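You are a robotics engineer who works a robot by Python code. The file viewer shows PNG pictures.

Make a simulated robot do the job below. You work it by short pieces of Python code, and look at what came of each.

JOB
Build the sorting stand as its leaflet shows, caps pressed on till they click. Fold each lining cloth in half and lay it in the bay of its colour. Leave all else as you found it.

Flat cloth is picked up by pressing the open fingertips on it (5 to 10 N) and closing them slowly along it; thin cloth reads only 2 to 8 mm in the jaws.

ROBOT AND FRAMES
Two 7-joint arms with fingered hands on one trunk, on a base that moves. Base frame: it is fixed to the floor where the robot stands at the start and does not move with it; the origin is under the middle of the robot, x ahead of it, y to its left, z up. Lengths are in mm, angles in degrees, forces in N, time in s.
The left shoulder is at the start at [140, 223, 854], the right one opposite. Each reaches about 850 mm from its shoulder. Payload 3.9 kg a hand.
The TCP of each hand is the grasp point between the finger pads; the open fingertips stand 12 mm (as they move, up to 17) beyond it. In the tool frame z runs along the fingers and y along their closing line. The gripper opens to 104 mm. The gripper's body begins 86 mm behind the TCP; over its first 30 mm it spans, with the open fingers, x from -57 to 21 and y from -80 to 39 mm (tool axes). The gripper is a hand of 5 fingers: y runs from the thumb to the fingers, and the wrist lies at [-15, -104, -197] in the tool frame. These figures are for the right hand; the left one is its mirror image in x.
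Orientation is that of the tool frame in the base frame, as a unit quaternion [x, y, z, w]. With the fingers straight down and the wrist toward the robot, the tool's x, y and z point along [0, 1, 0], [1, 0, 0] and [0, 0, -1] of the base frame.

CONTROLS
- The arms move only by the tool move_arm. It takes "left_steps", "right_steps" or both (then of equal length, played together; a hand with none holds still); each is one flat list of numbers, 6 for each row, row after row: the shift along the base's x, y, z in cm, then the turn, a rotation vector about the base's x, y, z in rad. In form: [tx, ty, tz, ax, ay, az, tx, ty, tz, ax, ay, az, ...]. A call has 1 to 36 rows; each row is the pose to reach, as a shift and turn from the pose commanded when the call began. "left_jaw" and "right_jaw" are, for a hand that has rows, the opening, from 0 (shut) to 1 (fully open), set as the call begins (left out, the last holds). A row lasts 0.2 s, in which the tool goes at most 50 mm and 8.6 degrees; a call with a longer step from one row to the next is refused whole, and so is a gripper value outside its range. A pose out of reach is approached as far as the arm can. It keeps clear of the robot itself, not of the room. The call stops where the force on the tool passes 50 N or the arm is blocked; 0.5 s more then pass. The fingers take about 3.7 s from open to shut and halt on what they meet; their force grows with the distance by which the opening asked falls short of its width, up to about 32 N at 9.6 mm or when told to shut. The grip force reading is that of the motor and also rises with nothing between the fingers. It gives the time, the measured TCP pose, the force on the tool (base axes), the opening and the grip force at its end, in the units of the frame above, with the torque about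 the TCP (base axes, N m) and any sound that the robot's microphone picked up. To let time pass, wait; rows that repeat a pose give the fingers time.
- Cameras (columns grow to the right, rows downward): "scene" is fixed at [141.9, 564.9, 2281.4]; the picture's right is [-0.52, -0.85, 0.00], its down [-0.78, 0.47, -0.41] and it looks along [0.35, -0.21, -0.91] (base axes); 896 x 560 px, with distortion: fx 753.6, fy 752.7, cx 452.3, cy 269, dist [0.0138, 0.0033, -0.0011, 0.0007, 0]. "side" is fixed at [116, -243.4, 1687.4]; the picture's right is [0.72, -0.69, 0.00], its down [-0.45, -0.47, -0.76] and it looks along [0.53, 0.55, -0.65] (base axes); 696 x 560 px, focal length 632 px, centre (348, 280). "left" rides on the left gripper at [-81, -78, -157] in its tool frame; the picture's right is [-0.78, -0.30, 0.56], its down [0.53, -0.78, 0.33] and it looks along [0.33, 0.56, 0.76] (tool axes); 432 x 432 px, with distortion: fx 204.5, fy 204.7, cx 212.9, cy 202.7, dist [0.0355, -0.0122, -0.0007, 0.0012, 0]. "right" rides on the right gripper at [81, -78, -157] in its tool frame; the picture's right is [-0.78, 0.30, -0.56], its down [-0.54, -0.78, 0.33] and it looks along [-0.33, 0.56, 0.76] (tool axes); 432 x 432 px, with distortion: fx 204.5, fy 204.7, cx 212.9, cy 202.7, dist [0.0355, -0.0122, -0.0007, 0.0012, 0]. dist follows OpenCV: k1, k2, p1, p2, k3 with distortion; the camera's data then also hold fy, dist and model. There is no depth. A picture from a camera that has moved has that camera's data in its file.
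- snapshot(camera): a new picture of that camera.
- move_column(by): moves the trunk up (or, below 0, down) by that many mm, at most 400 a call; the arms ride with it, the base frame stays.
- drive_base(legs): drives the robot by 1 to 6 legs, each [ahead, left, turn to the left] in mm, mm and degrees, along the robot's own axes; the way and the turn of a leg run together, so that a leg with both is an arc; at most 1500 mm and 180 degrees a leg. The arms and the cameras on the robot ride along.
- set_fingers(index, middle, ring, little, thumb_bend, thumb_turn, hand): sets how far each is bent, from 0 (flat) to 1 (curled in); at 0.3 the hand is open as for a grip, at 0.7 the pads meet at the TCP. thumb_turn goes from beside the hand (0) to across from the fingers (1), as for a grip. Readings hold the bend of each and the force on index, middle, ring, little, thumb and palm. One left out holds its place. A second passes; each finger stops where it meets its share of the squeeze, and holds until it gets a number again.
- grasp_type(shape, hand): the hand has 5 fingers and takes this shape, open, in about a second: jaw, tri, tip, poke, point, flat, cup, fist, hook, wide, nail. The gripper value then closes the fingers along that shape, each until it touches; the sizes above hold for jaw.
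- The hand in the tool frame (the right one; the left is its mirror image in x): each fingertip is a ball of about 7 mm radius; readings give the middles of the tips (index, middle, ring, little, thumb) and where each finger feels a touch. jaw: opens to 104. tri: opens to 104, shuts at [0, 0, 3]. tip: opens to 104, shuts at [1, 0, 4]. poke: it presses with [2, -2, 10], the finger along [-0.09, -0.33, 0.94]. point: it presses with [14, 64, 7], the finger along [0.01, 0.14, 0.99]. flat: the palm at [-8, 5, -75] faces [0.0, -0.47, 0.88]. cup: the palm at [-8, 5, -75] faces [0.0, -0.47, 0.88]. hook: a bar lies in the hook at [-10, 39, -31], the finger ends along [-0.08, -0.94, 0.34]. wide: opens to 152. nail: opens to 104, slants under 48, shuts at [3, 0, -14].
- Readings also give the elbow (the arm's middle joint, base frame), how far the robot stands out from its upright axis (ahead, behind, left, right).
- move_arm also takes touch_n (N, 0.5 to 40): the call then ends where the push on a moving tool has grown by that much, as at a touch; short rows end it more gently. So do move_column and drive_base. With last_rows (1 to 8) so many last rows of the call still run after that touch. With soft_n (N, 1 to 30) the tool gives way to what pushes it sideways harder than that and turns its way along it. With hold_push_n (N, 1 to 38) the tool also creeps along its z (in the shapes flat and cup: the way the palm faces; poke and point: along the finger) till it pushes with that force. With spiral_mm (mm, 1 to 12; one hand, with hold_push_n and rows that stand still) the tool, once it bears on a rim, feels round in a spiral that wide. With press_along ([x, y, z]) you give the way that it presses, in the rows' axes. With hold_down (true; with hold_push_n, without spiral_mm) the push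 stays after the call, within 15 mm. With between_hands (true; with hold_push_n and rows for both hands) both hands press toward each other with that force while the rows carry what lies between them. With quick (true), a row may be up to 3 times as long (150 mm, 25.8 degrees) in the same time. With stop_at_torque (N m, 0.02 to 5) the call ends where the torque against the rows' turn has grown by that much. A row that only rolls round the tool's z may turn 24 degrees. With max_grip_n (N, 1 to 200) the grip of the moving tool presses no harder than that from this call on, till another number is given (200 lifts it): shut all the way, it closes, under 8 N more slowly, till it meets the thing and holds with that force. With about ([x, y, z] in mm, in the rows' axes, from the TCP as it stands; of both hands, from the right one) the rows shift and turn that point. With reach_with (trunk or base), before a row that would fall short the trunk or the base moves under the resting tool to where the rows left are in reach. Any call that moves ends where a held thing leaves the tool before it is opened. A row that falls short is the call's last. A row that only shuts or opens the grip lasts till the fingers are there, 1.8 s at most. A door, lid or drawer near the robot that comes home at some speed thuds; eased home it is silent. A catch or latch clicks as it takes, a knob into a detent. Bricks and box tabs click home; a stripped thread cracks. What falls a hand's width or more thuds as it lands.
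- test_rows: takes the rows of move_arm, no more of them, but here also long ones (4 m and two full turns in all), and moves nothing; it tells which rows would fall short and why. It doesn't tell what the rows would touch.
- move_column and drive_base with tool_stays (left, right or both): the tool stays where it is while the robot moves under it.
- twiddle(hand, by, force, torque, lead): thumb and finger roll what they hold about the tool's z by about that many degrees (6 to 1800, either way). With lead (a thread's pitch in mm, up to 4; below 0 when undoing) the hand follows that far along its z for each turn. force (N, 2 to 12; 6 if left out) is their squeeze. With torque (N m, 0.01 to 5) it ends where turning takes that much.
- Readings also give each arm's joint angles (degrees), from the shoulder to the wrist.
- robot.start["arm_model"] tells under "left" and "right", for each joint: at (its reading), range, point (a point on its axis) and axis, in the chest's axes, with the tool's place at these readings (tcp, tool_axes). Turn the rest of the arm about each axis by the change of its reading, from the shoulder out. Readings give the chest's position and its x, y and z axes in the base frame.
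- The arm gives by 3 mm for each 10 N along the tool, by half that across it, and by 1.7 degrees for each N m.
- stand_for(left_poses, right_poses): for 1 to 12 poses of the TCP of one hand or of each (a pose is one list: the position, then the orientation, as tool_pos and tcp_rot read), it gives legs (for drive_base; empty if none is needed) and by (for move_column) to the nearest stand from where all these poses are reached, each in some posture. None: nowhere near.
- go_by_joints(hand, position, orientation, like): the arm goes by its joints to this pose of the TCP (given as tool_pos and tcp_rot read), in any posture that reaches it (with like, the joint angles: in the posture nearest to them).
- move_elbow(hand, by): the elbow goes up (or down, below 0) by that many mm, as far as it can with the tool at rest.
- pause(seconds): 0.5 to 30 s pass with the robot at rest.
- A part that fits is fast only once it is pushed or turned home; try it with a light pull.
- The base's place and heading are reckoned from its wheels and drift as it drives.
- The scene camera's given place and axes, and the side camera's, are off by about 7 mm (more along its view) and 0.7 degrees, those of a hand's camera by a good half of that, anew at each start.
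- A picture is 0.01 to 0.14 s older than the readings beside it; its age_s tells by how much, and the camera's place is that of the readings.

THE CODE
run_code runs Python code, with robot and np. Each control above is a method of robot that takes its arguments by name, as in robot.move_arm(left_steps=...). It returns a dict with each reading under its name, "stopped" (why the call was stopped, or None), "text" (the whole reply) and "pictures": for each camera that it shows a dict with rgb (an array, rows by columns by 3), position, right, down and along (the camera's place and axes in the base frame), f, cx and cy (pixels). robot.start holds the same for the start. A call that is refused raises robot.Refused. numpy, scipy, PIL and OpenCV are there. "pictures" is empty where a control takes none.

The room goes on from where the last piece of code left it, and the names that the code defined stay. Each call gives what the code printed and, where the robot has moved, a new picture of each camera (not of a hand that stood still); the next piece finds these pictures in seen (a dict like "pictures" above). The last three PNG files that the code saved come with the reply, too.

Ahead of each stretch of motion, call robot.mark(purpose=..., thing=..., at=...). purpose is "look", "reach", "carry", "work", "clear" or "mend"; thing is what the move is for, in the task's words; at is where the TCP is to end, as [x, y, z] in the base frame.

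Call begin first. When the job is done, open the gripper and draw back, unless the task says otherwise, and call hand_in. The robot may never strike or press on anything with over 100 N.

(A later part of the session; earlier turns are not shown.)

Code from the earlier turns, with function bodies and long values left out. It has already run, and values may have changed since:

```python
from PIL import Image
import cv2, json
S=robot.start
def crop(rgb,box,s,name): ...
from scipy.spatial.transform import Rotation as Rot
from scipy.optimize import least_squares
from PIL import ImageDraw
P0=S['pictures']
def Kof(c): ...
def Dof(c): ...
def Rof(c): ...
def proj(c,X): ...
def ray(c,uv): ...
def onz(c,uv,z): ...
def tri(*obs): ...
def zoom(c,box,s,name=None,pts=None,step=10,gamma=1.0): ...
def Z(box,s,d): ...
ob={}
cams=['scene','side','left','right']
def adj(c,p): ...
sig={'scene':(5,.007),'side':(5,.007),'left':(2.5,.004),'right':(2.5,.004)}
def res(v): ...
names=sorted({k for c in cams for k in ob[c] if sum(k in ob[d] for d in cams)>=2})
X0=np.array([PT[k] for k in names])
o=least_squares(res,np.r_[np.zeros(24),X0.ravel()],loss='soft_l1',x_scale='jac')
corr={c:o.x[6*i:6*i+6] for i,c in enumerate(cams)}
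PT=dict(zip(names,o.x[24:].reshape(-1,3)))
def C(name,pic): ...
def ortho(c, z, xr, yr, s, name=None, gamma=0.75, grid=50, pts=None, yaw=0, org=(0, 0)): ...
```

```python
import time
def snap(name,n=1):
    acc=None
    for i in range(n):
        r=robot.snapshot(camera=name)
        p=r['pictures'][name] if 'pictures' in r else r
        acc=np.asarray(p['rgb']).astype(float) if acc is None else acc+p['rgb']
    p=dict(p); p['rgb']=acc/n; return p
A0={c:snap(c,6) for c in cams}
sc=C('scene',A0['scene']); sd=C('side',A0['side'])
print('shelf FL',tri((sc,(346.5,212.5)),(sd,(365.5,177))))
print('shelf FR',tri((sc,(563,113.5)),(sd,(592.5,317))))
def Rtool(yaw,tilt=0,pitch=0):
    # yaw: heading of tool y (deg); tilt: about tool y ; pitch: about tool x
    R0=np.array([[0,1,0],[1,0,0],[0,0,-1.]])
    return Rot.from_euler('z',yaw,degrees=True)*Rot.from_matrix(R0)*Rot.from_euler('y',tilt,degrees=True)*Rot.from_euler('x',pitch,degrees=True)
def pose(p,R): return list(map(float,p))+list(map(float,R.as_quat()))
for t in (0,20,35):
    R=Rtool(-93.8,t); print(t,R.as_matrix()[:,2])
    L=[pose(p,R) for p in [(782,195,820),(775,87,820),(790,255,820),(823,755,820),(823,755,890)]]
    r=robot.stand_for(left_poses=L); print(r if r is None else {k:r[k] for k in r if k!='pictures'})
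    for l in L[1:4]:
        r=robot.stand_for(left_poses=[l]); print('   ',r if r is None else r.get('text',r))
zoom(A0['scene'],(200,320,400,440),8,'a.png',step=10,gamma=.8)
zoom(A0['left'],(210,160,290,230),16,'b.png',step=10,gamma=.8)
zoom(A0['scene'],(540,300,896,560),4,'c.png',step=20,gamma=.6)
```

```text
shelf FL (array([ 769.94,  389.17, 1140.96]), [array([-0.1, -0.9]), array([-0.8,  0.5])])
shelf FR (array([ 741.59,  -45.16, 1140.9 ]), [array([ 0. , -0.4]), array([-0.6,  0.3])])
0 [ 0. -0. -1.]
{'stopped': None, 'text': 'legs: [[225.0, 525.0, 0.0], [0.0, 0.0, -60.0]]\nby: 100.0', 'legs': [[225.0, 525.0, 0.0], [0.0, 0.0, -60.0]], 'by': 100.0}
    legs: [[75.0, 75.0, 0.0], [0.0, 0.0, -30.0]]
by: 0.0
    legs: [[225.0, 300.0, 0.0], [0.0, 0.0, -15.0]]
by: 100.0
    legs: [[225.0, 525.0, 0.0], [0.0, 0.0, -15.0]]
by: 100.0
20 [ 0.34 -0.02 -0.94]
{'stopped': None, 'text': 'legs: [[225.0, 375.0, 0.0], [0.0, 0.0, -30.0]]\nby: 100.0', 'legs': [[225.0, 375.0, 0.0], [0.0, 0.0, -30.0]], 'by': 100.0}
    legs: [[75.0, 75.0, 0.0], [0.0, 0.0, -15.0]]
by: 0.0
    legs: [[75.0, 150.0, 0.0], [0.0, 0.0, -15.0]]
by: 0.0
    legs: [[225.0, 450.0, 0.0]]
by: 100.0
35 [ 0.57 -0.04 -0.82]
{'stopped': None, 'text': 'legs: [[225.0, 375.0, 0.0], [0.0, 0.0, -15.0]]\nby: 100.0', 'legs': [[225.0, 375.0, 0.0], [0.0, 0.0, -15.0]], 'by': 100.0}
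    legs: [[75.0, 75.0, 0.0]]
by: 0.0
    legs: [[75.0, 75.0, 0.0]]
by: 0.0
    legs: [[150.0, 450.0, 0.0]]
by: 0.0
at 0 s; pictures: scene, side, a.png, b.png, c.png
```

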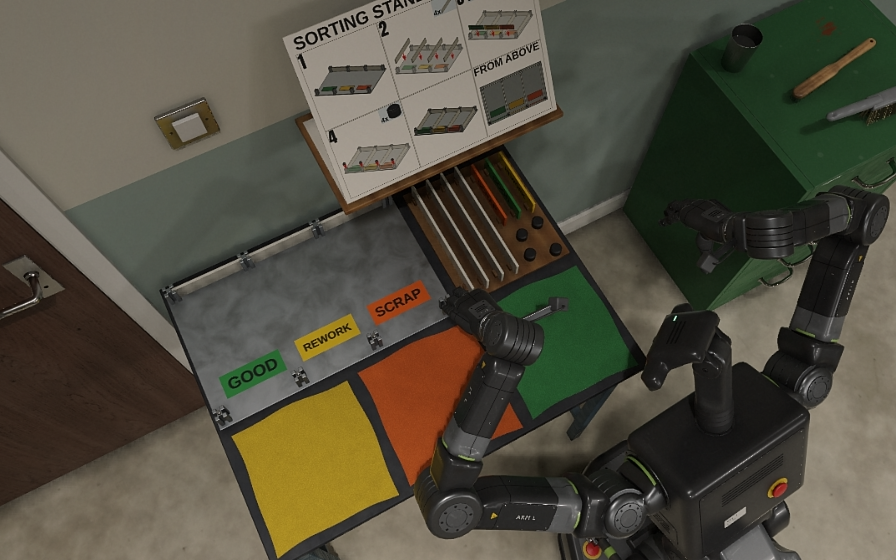

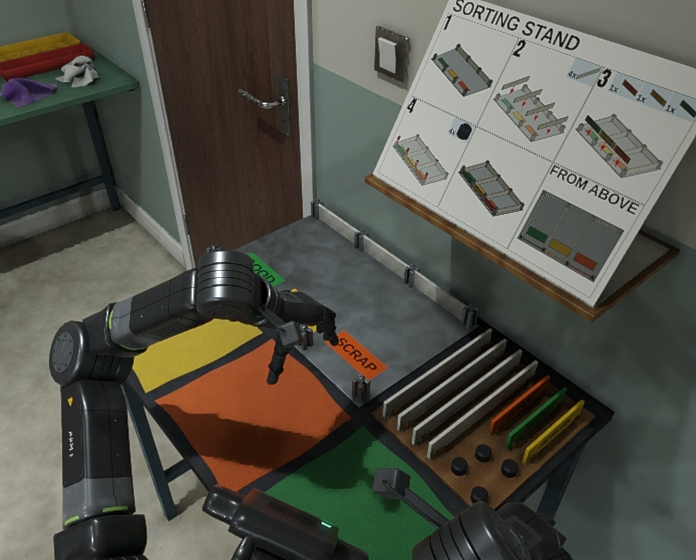

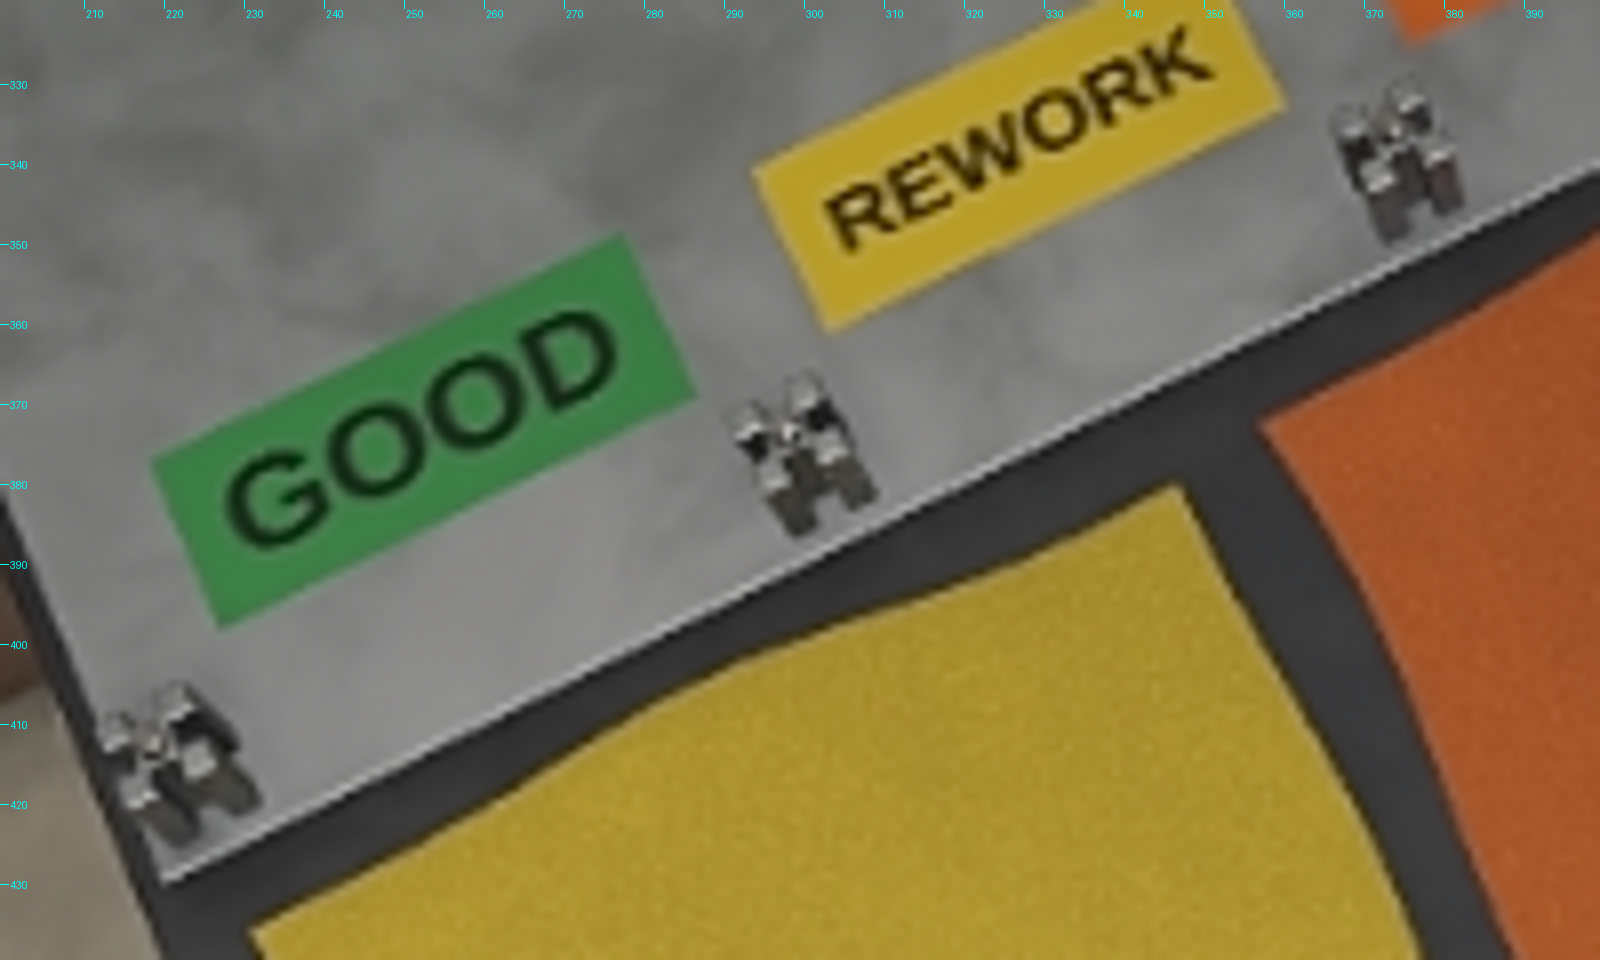

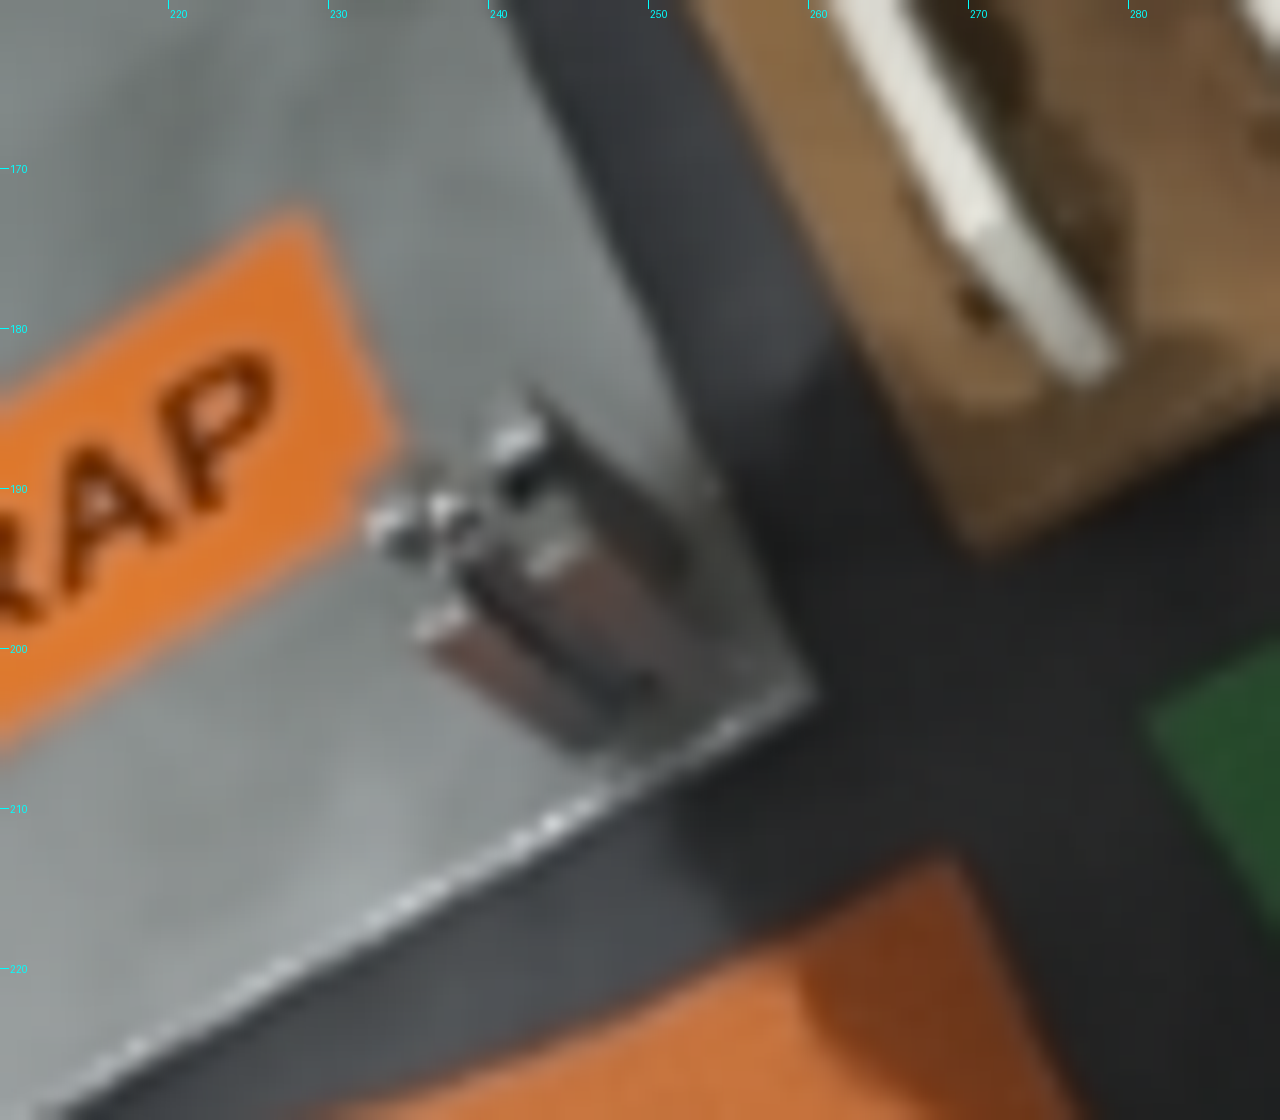

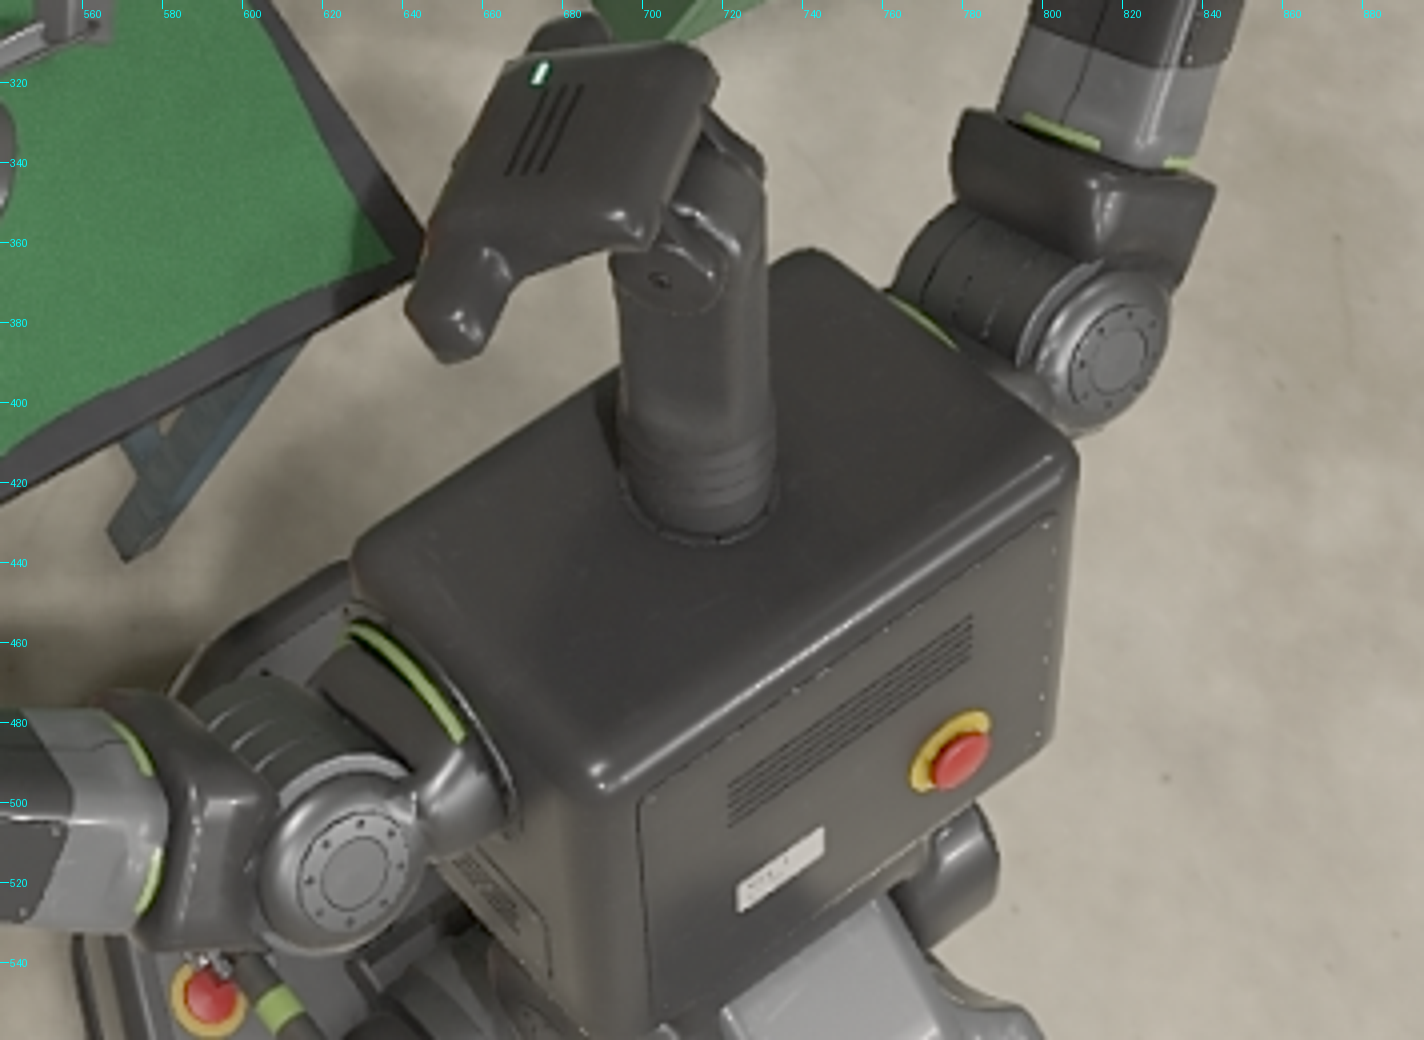

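```python
def ony(c,uv,y):
    d=ray(c,uv); return c['position']+d*(y-c['position'][1])/d[1]
print('chest FL',ony(sc,(630,437),135),'FR',ony(sc,(741,363),-135),'RL',ony(sc,(690,495),135),'RR',ony(sc,(805,413),-135))
print('leg R',onz(sc,(571,438),0),'leg L',onz(sd,(172,519),0))
print('head',tri((sc,(675,317.5)),(sd,(328,524))))
rt=C('right',A0['right']); lf=C('left',A0['left'])
for z in (200,300,400): print(z,onz(sc,(600,452),z),onz(rt,(60,350),z),onz(rt,(20,322),z),onz(rt,(66,380),z))
AM=S['arm_model']
def fk(h,q,allp=False):
    m=AM[h]; R=np.eye(3); t=np.zeros(3); pts=[]
    for i in range(7):
        p=np.array(m['point'][i]); a=np.array(m['axis'][i]); a=a/np.linalg.norm(a)
        pts.append(R@p+t)
        Ri=Rot.from_rotvec(a*np.radians(q[i]-m['at'][i])).as_matrix()
        t=R@(p-Ri@p)+t; R=R@Ri
    P=R@np.array(m['tcp'])+t; T=R@np.array(m['tool_axes']).T
    return (P,T,np.array(pts)) if allp else (P,T)
def ik(h,p,R,chest,q0,w=.02,marg=3):
    cp,cR=chest
    pl=cR.T@(np.array(p)-cp); Rl=cR.T@R.as_matrix()
    rg=np.array(AM[h]['range']); lo=rg[:,0]+marg; hi=rg[:,1]-marg
    def f(q):
        P,T=fk(h,q); return np.r_[P-pl,200*Rot.from_matrix(T@Rl.T).as_rotvec(),w*(q-q0)]
    o=least_squares(f,np.clip(q0,lo+.1,hi-.1),bounds=(lo,hi),max_nfev=60)
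    P,T,pts=fk(h,o.x,True)
    return o.x,np.linalg.norm(o.fun[:6]),cp+cR@pts[3]
def chest_at(x,y,yaw,up=0,pitch=27.9):
    Rz=Rot.from_euler('z',yaw,degrees=True).as_matrix()
    return np.array([x,y,0])+Rz@np.array([107,0,872+up]),Rz@Rot.from_euler('y',pitch,degrees=True).as_matrix()
qL=np.array(S['left_joint angles']); qR=np.array(S['right_joint angles'])
for base in [(100,380,-4,0,27.9),(150,380,-4,100,22),(200,380,-4,150,18)]:
  ch=chest_at(*base); print('base',base)
  for t in (15,30):
    for p in [(775,87,820),(790,255,820),(823,755,820)]:
        q,e,el=ik('left',p,Rtool(-93.8,t),ch,qL); print(' L',t,p,np.round(q),round(e,1),np.round(el))
    for p in [(818,-23,820),(775,87,820),(801,421,820)]:
        q,e,el=ik('right',p,Rtool(86.2,-t),ch,qR); print(' R',t,p,np.round(q),round(e,1),np.round(el))
zoom(A0['right'],(0,200,260,432),5,'a.png',step=20,gamma=.6)
zoom(A0['side'],(0,300,400,560),4,'b.png',step=20,gamma=.6)
```

```text
chest FL [218.73 135.   894.73] FR [ 220.72 -135.    884.92] RL [ 84.98 135.   977.92] RR [  87.09 -135.    954.02]
leg R [359.1    9.94   0.  ] leg L [407.71 765.22   0.  ]
head (array([ 331.55,    4.84, 1082.43]), [array([-0.5, -1.2]), array([-1.8,  1.3])])
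200 [267.52  13.7  200.  ] [ 225.44 -152.84  200.  ] [263.03  -2.08 200.  ] [ 159.37 -218.29  200.  ]
300 [261.49  40.2  300.  ] [ 240.38 -142.6   300.  ] [274.11  -7.3  300.  ] [ 181.08 -201.35  300.  ]
400 [255.46  66.69 400.  ] [ 255.31 -132.36  400.  ] [285.19 -12.51 400.  ] [ 202.78 -184.4   400.  ]
base (100, 380, -4, 0, 27.9)
 L 15 (775, 87, 820) [134. -20. -90.  28. 117. -60. -48.] 21.5 [533. 441. 941.]
 L 15 (790, 255, 820) [127.   5. -72.  55. 100. -73. -44.] 0.0 [578. 580. 911.]
 L 15 (823, 755, 820) [ 129.   41.  -68.   26.  107. -105. -100.] 0.1 [520. 775. 915.]
 R 15 (818, -23, 820) [ 130.   28. -144.    5. -161. -101. -111.] 71.6 [503. -18. 903.]
 R 15 (775, 87, 820) [ 167.   48. -144.  110. -118.   12. -169.] 144.4 [ 368.  -98. 1017.]
 R 15 (801, 421, 820) [ 158.    9. -126.   91.  -90.   16. -169.] 92.2 [ 478.   94. 1055.]
 L 30 (775, 87, 820) [131. -19. -79.  37.  91. -57. -42.] 0.1 [540. 446. 927.]
 L 30 (790, 255, 820) [127.  13. -78.  73.  90. -60. -37.] 0.0 [576. 622. 913.]
 L 30 (823, 755, 820) [121.  56. -64.  54. 113. -89. -97.] 0.0 [468. 841. 876.]
 R 30 (818, -23, 820) [ 131.   29. -144.    5. -161.  -97. -121.] 61.4 [501. -21. 904.]
 R 30 (775, 87, 820) [ 166.   51. -144.  110. -131.    8. -169.] 107.8 [ 360. -111. 1005.]
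 R 30 (801, 421, 820) [ 164.   -1. -144.   77. -161.  -24.  -97.] 21.7 [ 461.  149. 1081.]
base (150, 380, -4, 100, 22)
 L 15 (775, 87, 820) [115. -16. -82.  46.  93. -58. -34.] 0.0 [606. 460. 977.]
 L 15 (790, 255, 820) [113.  14. -81.  79.  94. -60. -31.] 0.0 [632. 632. 965.]
 L 15 (823, 755, 820) [108.  62. -72.  62. 118. -88. -92.] 0.0 [497. 859. 953.]
 R 15 (818, -23, 820) [ 115.   30. -144.    5. -161. -104. -117.] 73.3 [553. -28. 956.]
 R 15 (775, 87, 820) [ 153.   53. -144.  117. -125.   16. -169.] 116.7 [ 423. -118. 1082.]
 R 15 (801, 421, 820) [ 150.    5. -135.   97.  -90.    7. -169.] 55.1 [ 540.  114. 1149.]
 L 30 (775, 87, 820) [119. -11. -92.  64.  79. -47. -19.] 0.0 [616. 489. 995.]
 L 30 (790, 255, 820) [118.  19. -90.  92.  79. -48. -20.] 0.0 [627. 656. 990.]
 L 30 (823, 755, 820) [108.  72. -77.  77. 124. -70. -99.] 0.0 [446. 889. 955.]
 R 30 (818, -23, 820) [ 124.   40. -144.   30. -161.  -86. -135.] 86.1 [517. -71. 995.]
 R 30 (775, 87, 820) [ 151.   58. -144.  117. -141.   10. -169.] 82.5 [ 408. -135. 1061.]
 R 30 (801, 421, 820) [ 155.   -2. -144.   92. -161.   -8.  -99.] 1.8 [ 524.  155. 1172.]
base (200, 380, -4, 150, 18)
 L 15 (775, 87, 820) [108. -11. -89.  64.  86. -51. -19.] 0.0 [ 668.  487. 1011.]
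 L 15 (790, 255, 820) [107.  18. -88.  93.  87. -52. -20.] 0.0 [ 680.  654. 1007.]
 L 15 (823, 755, 820) [105.  73. -85.  79. 125. -76. -94.] 0.0 [ 492.  891. 1006.]
 R 15 (818, -23, 820) [ 105.   32. -144.    5. -161. -107. -122.] 89.4 [596. -37. 979.]
 R 15 (775, 87, 820) [ 144.   58. -144.  124. -130.   20. -169.] 102.8 [ 466. -134. 1108.]
 R 15 (801, 421, 820) [ 144.    4. -138.  102.  -90.    4. -169.] 29.4 [ 597.  121. 1193.]
 L 30 (775, 87, 820) [114. -10. -99.  76.  68. -43.  -0.] 0.0 [ 669.  496. 1041.]
 L 30 (790, 255, 820) [113.  20. -99. 104.  65. -43.  -3.] 0.0 [ 676.  663. 1038.]
 L 30 (823, 755, 820) [ 111.   82.  -96.   90.  129.  -59. -104.] 0.0 [ 445.  908. 1012.]
 R 30 (818, -23, 820) [ 131.   65. -144.   84. -161.  -39. -159.] 92.0 [ 449. -154. 1053.]
 R 30 (775, 87, 820) [ 142.   64. -144.  123. -147.   13. -169.] 71.9 [ 441. -152. 1082.]
 R 30 (801, 421, 820) [ 132.   14. -120.  104. -113.   25. -169.] 0.0 [ 620.   65. 1131.]
at 0 s; pictures: a.png, b.png
```

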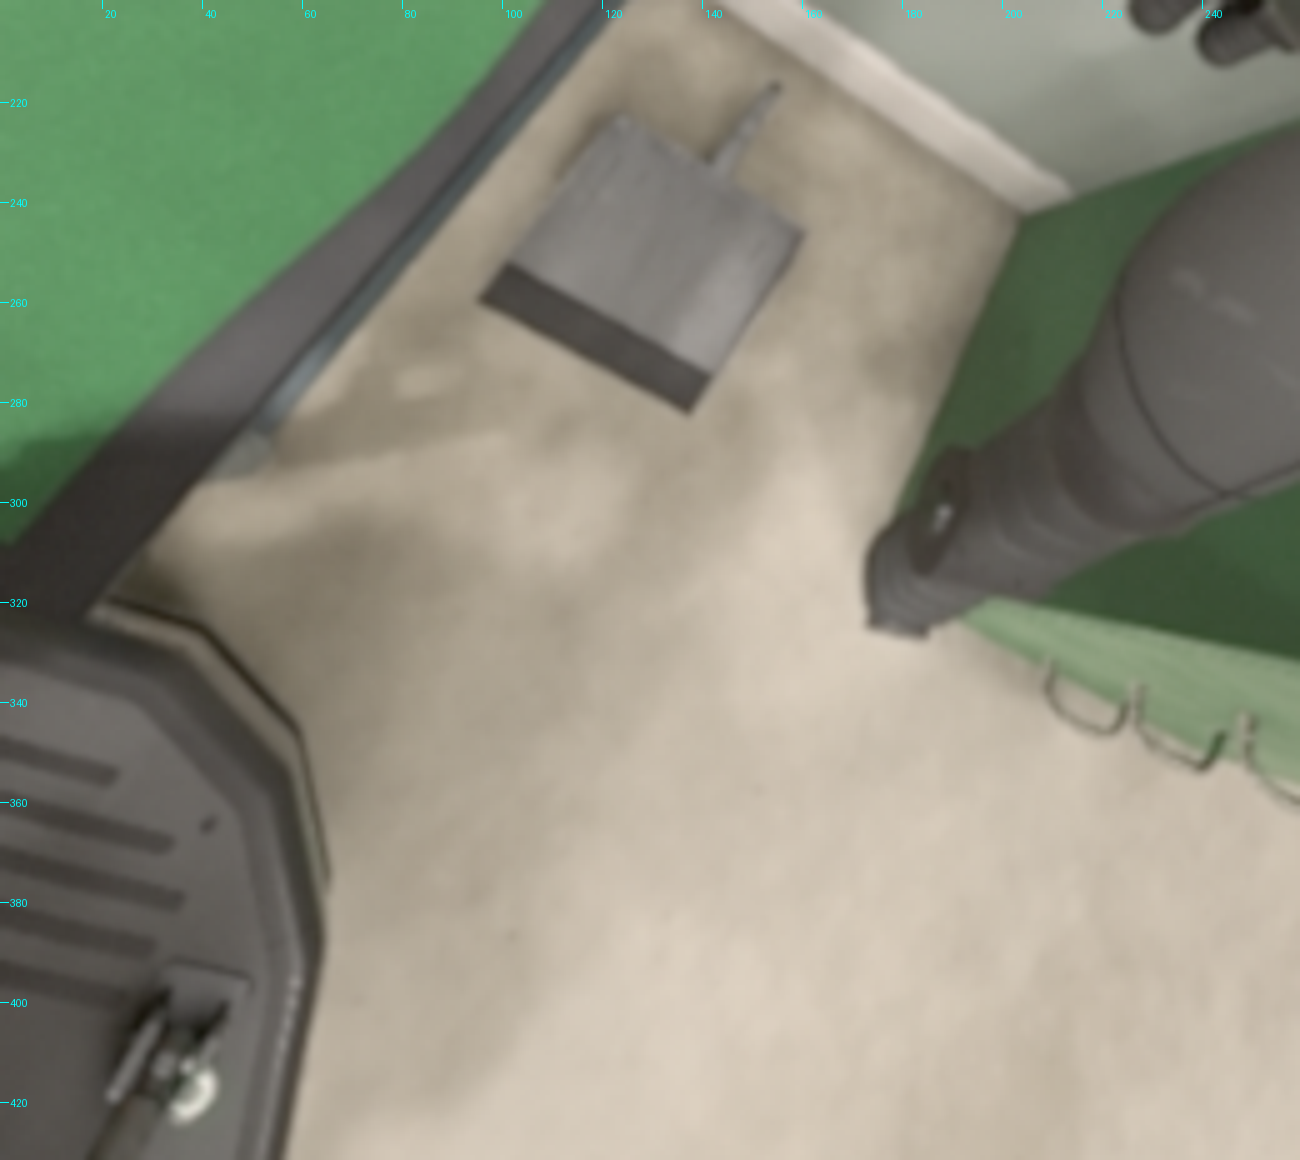

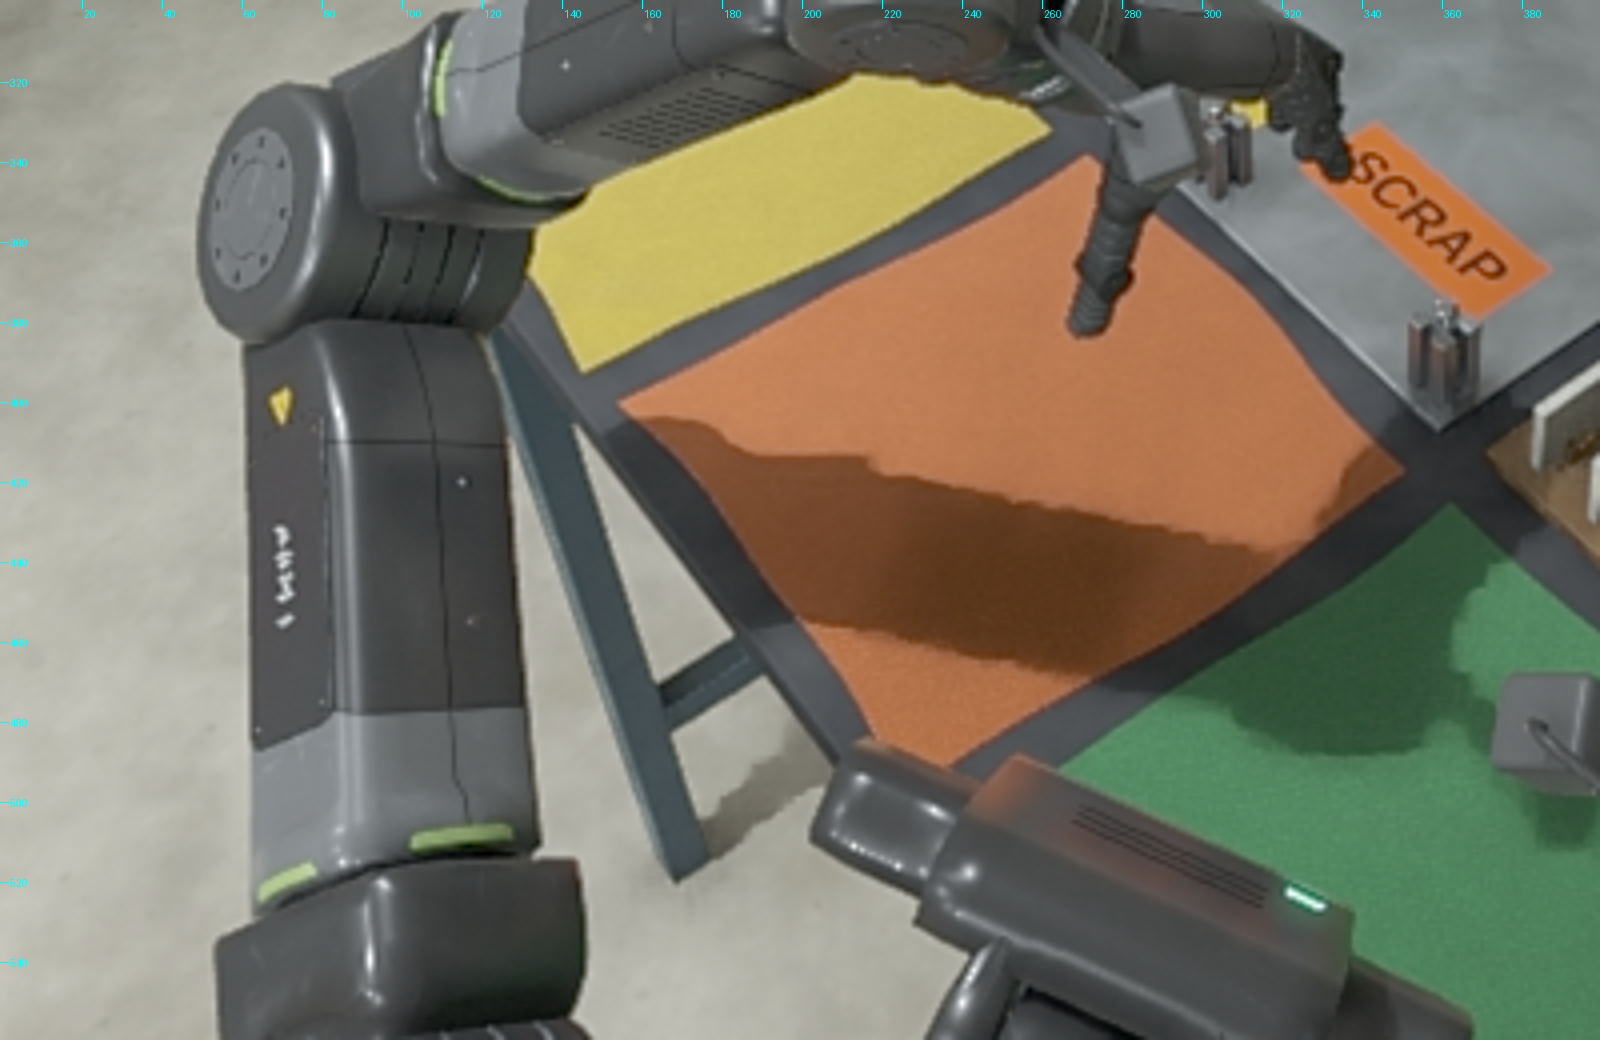

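```python
LAST={'r':S}
def show(r,h=None):
    LAST['r']=r
    print('t',r['time'],'stopped',r['stopped'],'base',r.get('robot x, y, heading'),'chest',r.get('chest position'))
    for hh in ([h] if h else ['left','right']):
        print(hh,'p',r[hh+'_tool_pos'],'F',r[hh+'_contact_force'],'M',r[hh+'_moment'],'w',r[hh+'_width'],'g',r[hh+'_grip_force'],'ff',r[hh+'_finger forces'])
        print('    q',r[hh+'_joint angles'],'el',r[hh+'_elbow'])
    known=set(S.keys())
    for k in r:
        if k not in known: print('   ',k,':',r[k])
robot.mark(purpose='reach',thing='dividers in the rack',at=[522,268,981])
r=robot.move_column(by=130,tool_stays='both'); show(r); print(r['text'])
```

```text
t 2.7 stopped None base [1.0, 0.0, -0.2] chest [32.5, 0.6, 1028.1]
left p [522.2, 268.0, 980.6] F [0.5, -0.4, 0.0] M [0.05, 0.07, 0.02] w 103.7 g 0.0 ff [0.1, 0.0, 0.0, 0.1, 0.0, 0.0]
    q [130.1, 61.7, -94.3, 112.0, 81.6, -80.5, 51.2] el [223.0, 502.0, 1101.0]
right p [447.2, -133.1, 1013.8] F [0.2, -0.2, 0.0] M [0.03, 0.02, 0.02] w 103.7 g 0.0 ff [0.0, 0.0, 0.1, 0.0, 0.0, 0.1]
    q [136.4, 44.7, -88.9, 122.0, -91.9, 90.4, -102.7] el [273.0, -439.0, 1160.0]
time: 2.7
left_tool_pos: [522.2, 268.0, 980.6]
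left_tcp_rot: [0.706, 0.708, -0.002, -0.001]
left_contact_force: [0.5, -0.4, 0.0]
left_moment: [0.05, 0.07, 0.02]
left_width: 103.7
left_grip_force: 0.0
left_shape: jaw
left_bend: [0.3, 0.3, 0.3, 0.3, 0.3, 0.97]
left_finger forces: [0.1, 0.0, 0.0, 0.1, 0.0, 0.0]
left_fingertips: [[-5.8, 58.2, 3.5], [10.7, 59.0, 4.2], [27.9, 60.0, 0.9], [43.5, 56.4, -18.9], [-0.7, -59.1, 2.5]]
left_joint angles: [130.1, 61.7, -94.3, 112.0, 81.6, -80.5, 51.2]
left_elbow: [223.0, 502.0, 1101.0]
right_tool_pos: [447.2, -133.1, 1013.8]
right_tcp_rot: [0.707, 0.707, -0.002, -0.001]
right_contact_force: [0.2, -0.2, 0.0]
right_moment: [0.03, 0.02, 0.02]
right_width: 103.7
right_grip_force: 0.0
right_shape: jaw
right_bend: [0.3, 0.3, 0.3, 0.3, 0.3, 0.97]
right_finger forces: [0.0, 0.0, 0.1, 0.0, 0.0, 0.1]
right_fingertips: [[6.4, 57.9, 3.1], [-10.9, 59.1, 3.5], [-27.4, 58.6, 0.0], [-42.8, 57.3, -19.3], [-0.2, -59.3, 2.5]]
right_joint angles: [136.4, 44.7, -88.9, 122.0, -91.9, 90.4, -102.7]
right_elbow: [273.0, -439.0, 1160.0]
trunk travel left (down, up): [-150.0, 241.0]
robot x, y, heading: [1.0, 0.0, -0.2]
stands out: [600.0, 430.0, 570.0, 500.0]
chest position: [32.5, 0.6, 1028.1]
chest axes: [[0.9777, -0.0001, -0.2099], [-0.0001, 1.0, -0.0006], [0.2099, 0.0006, 0.9777]]
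at 3 s; pictures: scene, side
```

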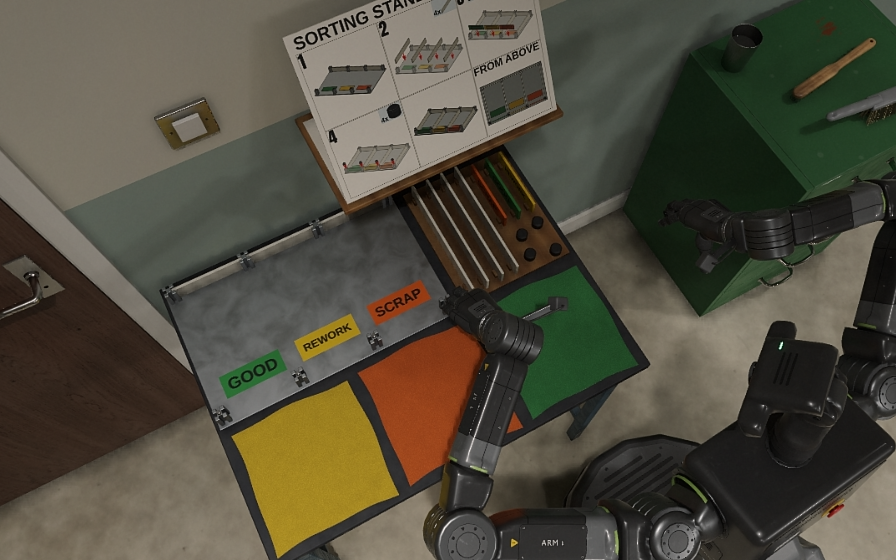

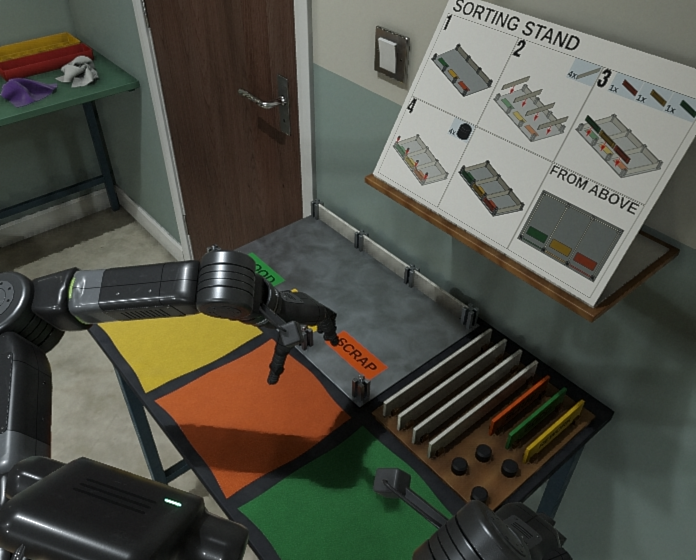

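```python
def chest_at(x,y,yaw,cx=31.5,cz=1028,pitch=12.1):
    Rz=Rot.from_euler('z',yaw,degrees=True).as_matrix()
    return np.array([x,y,0])+Rz@np.array([cx,0,cz]),Rz@Rot.from_euler('y',pitch,degrees=True).as_matrix()
qL=np.array(r['left_joint angles']); qR=np.array(r['right_joint angles'])
qLn=np.array([100,30,-85,75,90,-60,-30.])
Lp=[('D4',(775,87,811),Rtool(-93.8,22)),('S1',(790,255,811),Rtool(-93.8,22)),('S4',(823,755,811),Rtool(-93.8,22)),('S4u',(823,755,875),Rtool(-93.8,22)),
    ('Fy',(818,-23,811),Rtool(-93.8,22)),('F1',(650,347,811),Rtool(-3.8,22)),('F3',(672,680,811),Rtool(-3.8,22)),
    ('cD',(637,-6,800),Rtool(-50,0)),('cC',(712,-10,800),Rtool(-50,0)),('p1',(645,265,850),Rtool(-50,0)),('p4',(678,763,850),Rtool(-10,0))]
Rp=[('Fy',(818,-23,811),Rtool(-93.8,22)),('Fo',(824,48,811),Rtool(-93.8,22)),('F1',(650,347,811),Rtool(-3.8,22)),('F3',(672,680,811),Rtool(-3.8,22)),
    ('cD',(637,-6,800),Rtool(0,0)),('p1',(645,265,850),Rtool(0,0)),('p4',(678,763,850),Rtool(30,0))]
for base in [(220,380,-4),(220,330,-12),(210,300,-20),(230,400,-20)]:
    ch=chest_at(*base); print('base',base)
    for n,p,R in Lp:
        q,e,el=ik('left',p,R,ch,qLn); print(' L',n,np.round(q),round(e,1),np.round(el))
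    for n,p,R in Rp:
        q,e,el=ik('right',p,R,ch,np.array([100,30,-85,75,-90,80,-80.])); print(' R',n,np.round(q),round(e,1),np.round(el))
print(robot.stand_for(left_poses=[pose(p,R) for n,p,R in Lp[:4]])['text'])
print(robot.stand_for(left_poses=[pose(p,R) for n,p,R in Lp])['text'])
```

```text
base (220, 380, -4)
 L D4 [ 98. -14. -88.  53.  82. -48. -28.] 0.0 [ 607.  475. 1001.]
 L S1 [ 97.  16. -86.  84.  80. -50. -27.] 0.0 [626. 645. 992.]
 L S4 [ 86.  66. -70.  70. 120. -73. -99.] 0.0 [468. 879. 986.]
 L S4u [ 94.  66. -69.  70. 119. -80. -94.] 0.0 [ 473.  878. 1006.]
 L Fy [ 96. -20. -90.  44.  83. -32. -32.] 73.8 [592. 446. 988.]
 L F1 [ 105.    5.  -96.  112.   59. -112.   95.] 0.0 [ 630.  582. 1034.]
 L F3 [ 92.  74. -84. 138.  43. -90.  57.] 0.0 [ 431.  899. 1003.]
 L cD [ 95. -20. -90.  71.  54. -57.  53.] 42.2 [592. 446. 985.]
 L cC [ 96. -20. -90.  59.  59. -49.  42.] 49.7 [592. 446. 988.]
 L p1 [ 96.  17. -79. 114.  60. -77.  51.] 0.0 [625. 650. 989.]
 L p4 [102.  97. -85. 122.  80. -60.  22.] 0.0 [ 305.  925. 1022.]
 R Fy [ 103.   47.  -97.   91. -130.   97.  -39.] 0.0 [ 493.  -90. 1021.]
 R Fo [ 104.   38.  -98.   90. -127.  101.  -32.] 0.0 [ 528.  -52. 1025.]
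 R F1 [  95.   35.  -90.  132. -137.   78.  -71.] 0.0 [538. -37. 987.]
 R F3 [  94.  -20.  -90.   80. -139.   75.  -69.] 24.0 [578. 262. 977.]
 R cD [  96.   89.  -89.  128. -117.   57. -137.] 0.0 [ 273. -176. 1018.]
 R p1 [ 110.   38.  -93.  133. -120.   89.  -88.] 0.0 [ 526.  -53. 1058.]
 R p4 [ 101.  -20.  -90.   74. -127.   55. -110.] 94.6 [ 581.  262. 1017.]
base (220, 330, -12)
 L D4 [ 98.   8. -88.  77.  73. -50. -16.] 0.0 [657. 491. 997.]
 L S1 [ 96.  36. -85.  99.  79. -50. -24.] 0.0 [638. 649. 991.]
 L S4 [  89.   81.  -78.   67.  129.  -75. -109.] 0.0 [ 469.  832. 1008.]
 L S4u [  97.   80.  -75.   66.  124.  -83. -103.] 0.0 [ 472.  831. 1018.]
 L Fy [ 99. -20. -90.  29.  94. -46. -43.] 2.7 [ 599.  343. 1007.]
 L F1 [ 108.   22. -100.  127.   62. -112.  102.] 0.0 [ 657.  570. 1051.]
 L F3 [ 99.  99. -93. 141.  44. -78.  49.] 0.0 [ 371.  860. 1021.]
 L cD [ 93. -12. -85.  78.  51. -72.  55.] 0.0 [621. 383. 975.]
 L cC [ 97. -12. -88.  63.  60. -62.  43.] 0.0 [622. 381. 994.]
 L p1 [ 94.  36. -76. 128.  61. -79.  53.] 0.0 [638. 648. 988.]
 L p4 [103. 114. -86. 118.  88. -58.   7.] 0.0 [ 283.  858. 1019.]
 R Fy [ 104.   28. -100.   83. -126.   97.  -36.] 0.0 [ 502. -100. 1029.]
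 R Fo [ 105.   19. -101.   80. -123.  100.  -31.] 0.0 [ 531.  -54. 1033.]
 R F1 [  98.   16.  -92.  121. -136.   77.  -70.] 0.0 [538. -37. 995.]
 R F3 [  87.  -20.  -90.   82. -146.   60.  -72.] 95.6 [551. 165. 941.]
 R cD [  99.   69.  -92.  127. -122.   63. -126.] 0.0 [ 308. -224. 1013.]
 R p1 [ 112.   19.  -94.  123. -119.   86.  -86.] 0.0 [ 527.  -52. 1075.]
 R p4 [  95.  -20.  -90.   80. -136.   44. -109.] 172.1 [559. 163. 982.]
base (210, 300, -20)
 L D4 [ 96.  25. -86.  90.  70. -52. -11.] 0.0 [676. 495. 992.]
 L S1 [ 95.  53. -85. 107.  80. -49. -25.] 0.0 [634. 648. 996.]
 L S4 [  97.   91.  -90.   60.  134.  -79. -117.] 0.0 [ 477.  788. 1019.]
 L S4u [ 103.   90.  -82.   60.  127.  -88. -110.] 0.0 [ 479.  787. 1023.]
 L Fy [ 98.   2. -88.  55.  81. -48. -27.] 0.0 [ 655.  367. 1001.]
 L F1 [ 111.   37. -104.  136.   62. -112.  104.] 0.0 [ 666.  564. 1057.]
 L F3 [106. 118. -98. 139.  46. -72.  37.] 0.0 [ 325.  813. 1008.]
 L cD [ 90.   3. -81.  92.  48. -78.  58.] 0.0 [652. 376. 958.]
 L cC [ 94.   5. -83.  80.  54. -68.  48.] 0.0 [658. 382. 977.]
 L p1 [ 95.  53. -76. 136.  64. -76.  53.] 0.0 [633. 651. 999.]
 L p4 [104. 126. -86. 112.  94. -59.  -5.] 0.0 [ 277.  806. 1014.]
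 R Fy [ 105.   10. -102.   69. -123.   93.  -39.] 0.0 [ 490.  -81. 1034.]
 R Fo [ 106.    1. -103.   64. -121.   96.  -35.] 0.0 [ 510.  -30. 1036.]
 R F1 [  99.    2.  -93.  109. -134.   72.  -73.] 0.0 [ 509.  -35. 1002.]
 R F3 [  78.  -20.  -90.   85. -155.   50.  -76.] 155.9 [500.  96. 896.]
 R cD [ 102.   51.  -95.  121. -123.   64. -122.] 0.0 [ 321. -237. 1019.]
 R p1 [ 113.    4.  -94.  111. -118.   82.  -89.] 0.0 [ 498.  -48. 1081.]
 R p4 [  86.  -20.  -90.   84. -145.   37. -111.] 237.4 [514.  91. 938.]
base (230, 400, -20)
 L D4 [ 98.   8. -88.  74.  69. -51.  -9.] 0.0 [684. 496. 999.]
 L S1 [ 95.  37. -85. 101.  71. -52. -12.] 0.0 [687. 662. 990.]
 L S4 [ 102.   96.  -94.   86.  128.  -66. -101.] 0.0 [ 470.  899. 1019.]
 L S4u [106.  95. -86.  86. 125. -75. -93.] 0.0 [ 472.  898. 1021.]
 L Fy [ 99. -20. -90.  24.  91. -44. -39.] 10.4 [ 607.  360. 1006.]
 L F1 [ 112.   17. -103.  122.   69. -112.  111.] 0.0 [ 692.  548. 1070.]
 L F3 [ 97.  96. -87. 141.  53. -89.  55.] 35.9 [ 467.  899. 1022.]
 L cD [ 96. -15. -87.  68.  53. -70.  57.] 0.0 [626. 383. 989.]
 L cC [ 99. -15. -90.  53.  62. -61.  45.] 0.0 [ 625.  381. 1004.]
 L p1 [ 94.  31. -76. 126.  57. -85.  62.] 0.0 [692. 632. 983.]
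 L p4 [106. 126. -86. 131.  83. -61.  17.] 0.0 [ 298.  906. 1010.]
 R Fy [ 105.   24. -100.   74. -127.   89.  -45.] 0.0 [ 468.  -45. 1030.]
 R Fo [ 105.   16. -101.   74. -125.   93.  -39.] 0.0 [ 494.   -9. 1033.]
 R F1 [  96.   21.  -91.  122. -134.   70.  -80.] 0.0 [478. -30. 989.]
 R F3 [  86.  -20.  -90.   88. -146.   63.  -76.] 77.5 [533. 191. 935.]
 R cD [ 100.   65.  -91.  116. -114.   56. -142.] 0.0 [ 263. -158. 1013.]
 R p1 [ 111.   23.  -93.  123. -120.   80.  -96.] 0.0 [ 465.  -43. 1067.]
 R p4 [  94.  -20.  -90.   86. -134.   45. -112.] 154.4 [542. 188. 981.]
legs: [[225.0, 375.0, 0.0], [0.0, 0.0, -30.0]]
by: 0.0
legs: [[300.0, 300.0, 0.0], [0.0, 0.0, -15.0]]
by: 100.0
at 3 s; pictures: scene, side
```

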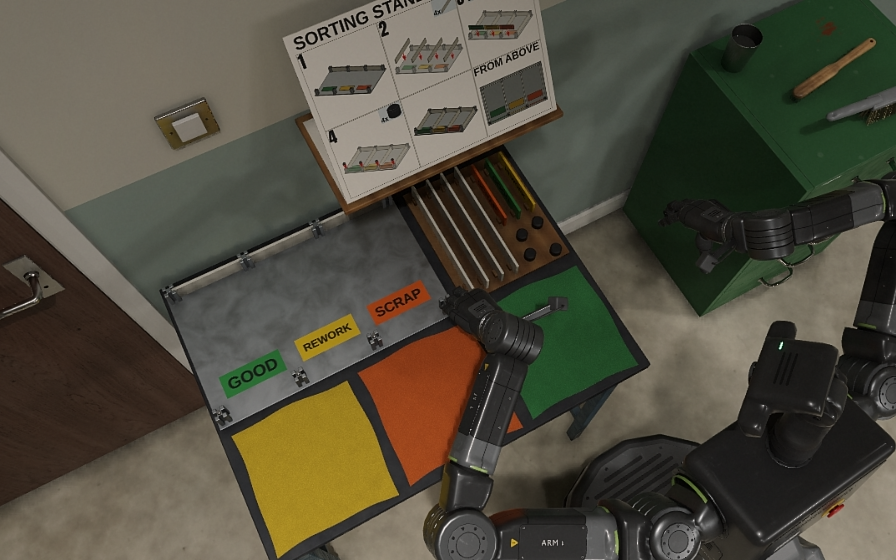

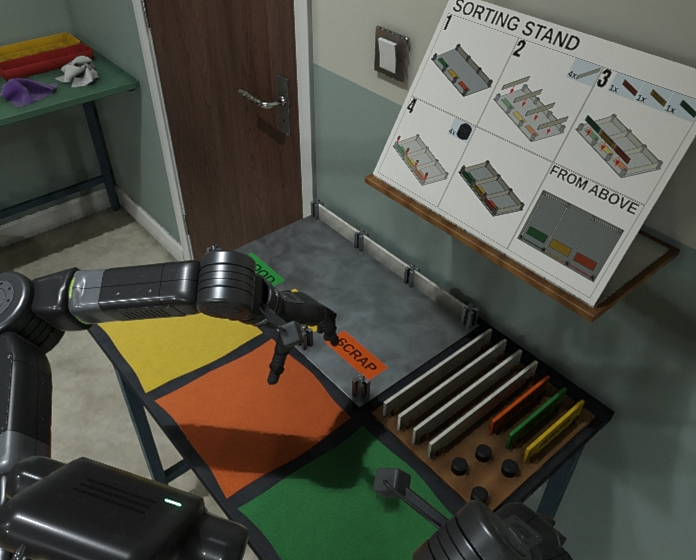

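```python
for x in (800,850,900,950,1000,1100):
    rr=robot.stand_for(left_poses=[pose((x,600,830),Rtool(0,0))]); print(x,None if rr is None else rr['text'].replace('\n',' '))
B={c:snap(c,4) for c in cams}
zoom(B['scene'],(520,370,760,560),6,'a.png',step=20,gamma=.55)
zoom(B['left'],(0,0,240,200),6,'b.png',step=20,gamma=.6)
zoom(B['right'],(0,250,160,432),6,'c.png',step=20,gamma=.55)
```

```text
800 legs: [[150.0, 225.0, 0.0]] by: 0.0
850 legs: [[225.0, 300.0, 0.0]] by: 0.0
900 legs: [[225.0, 300.0, 0.0]] by: 0.0
950 legs: [[225.0, 300.0, 0.0], [0.0, 0.0, -15.0]] by: 0.0
1000 legs: [[225.0, 375.0, 0.0], [0.0, 0.0, -30.0]] by: 0.0
1100 legs: [[375.0, 375.0, 0.0], [0.0, 0.0, -15.0]] by: 200.0
at 3 s; pictures: scene, side, a.png, b.png, c.png
```

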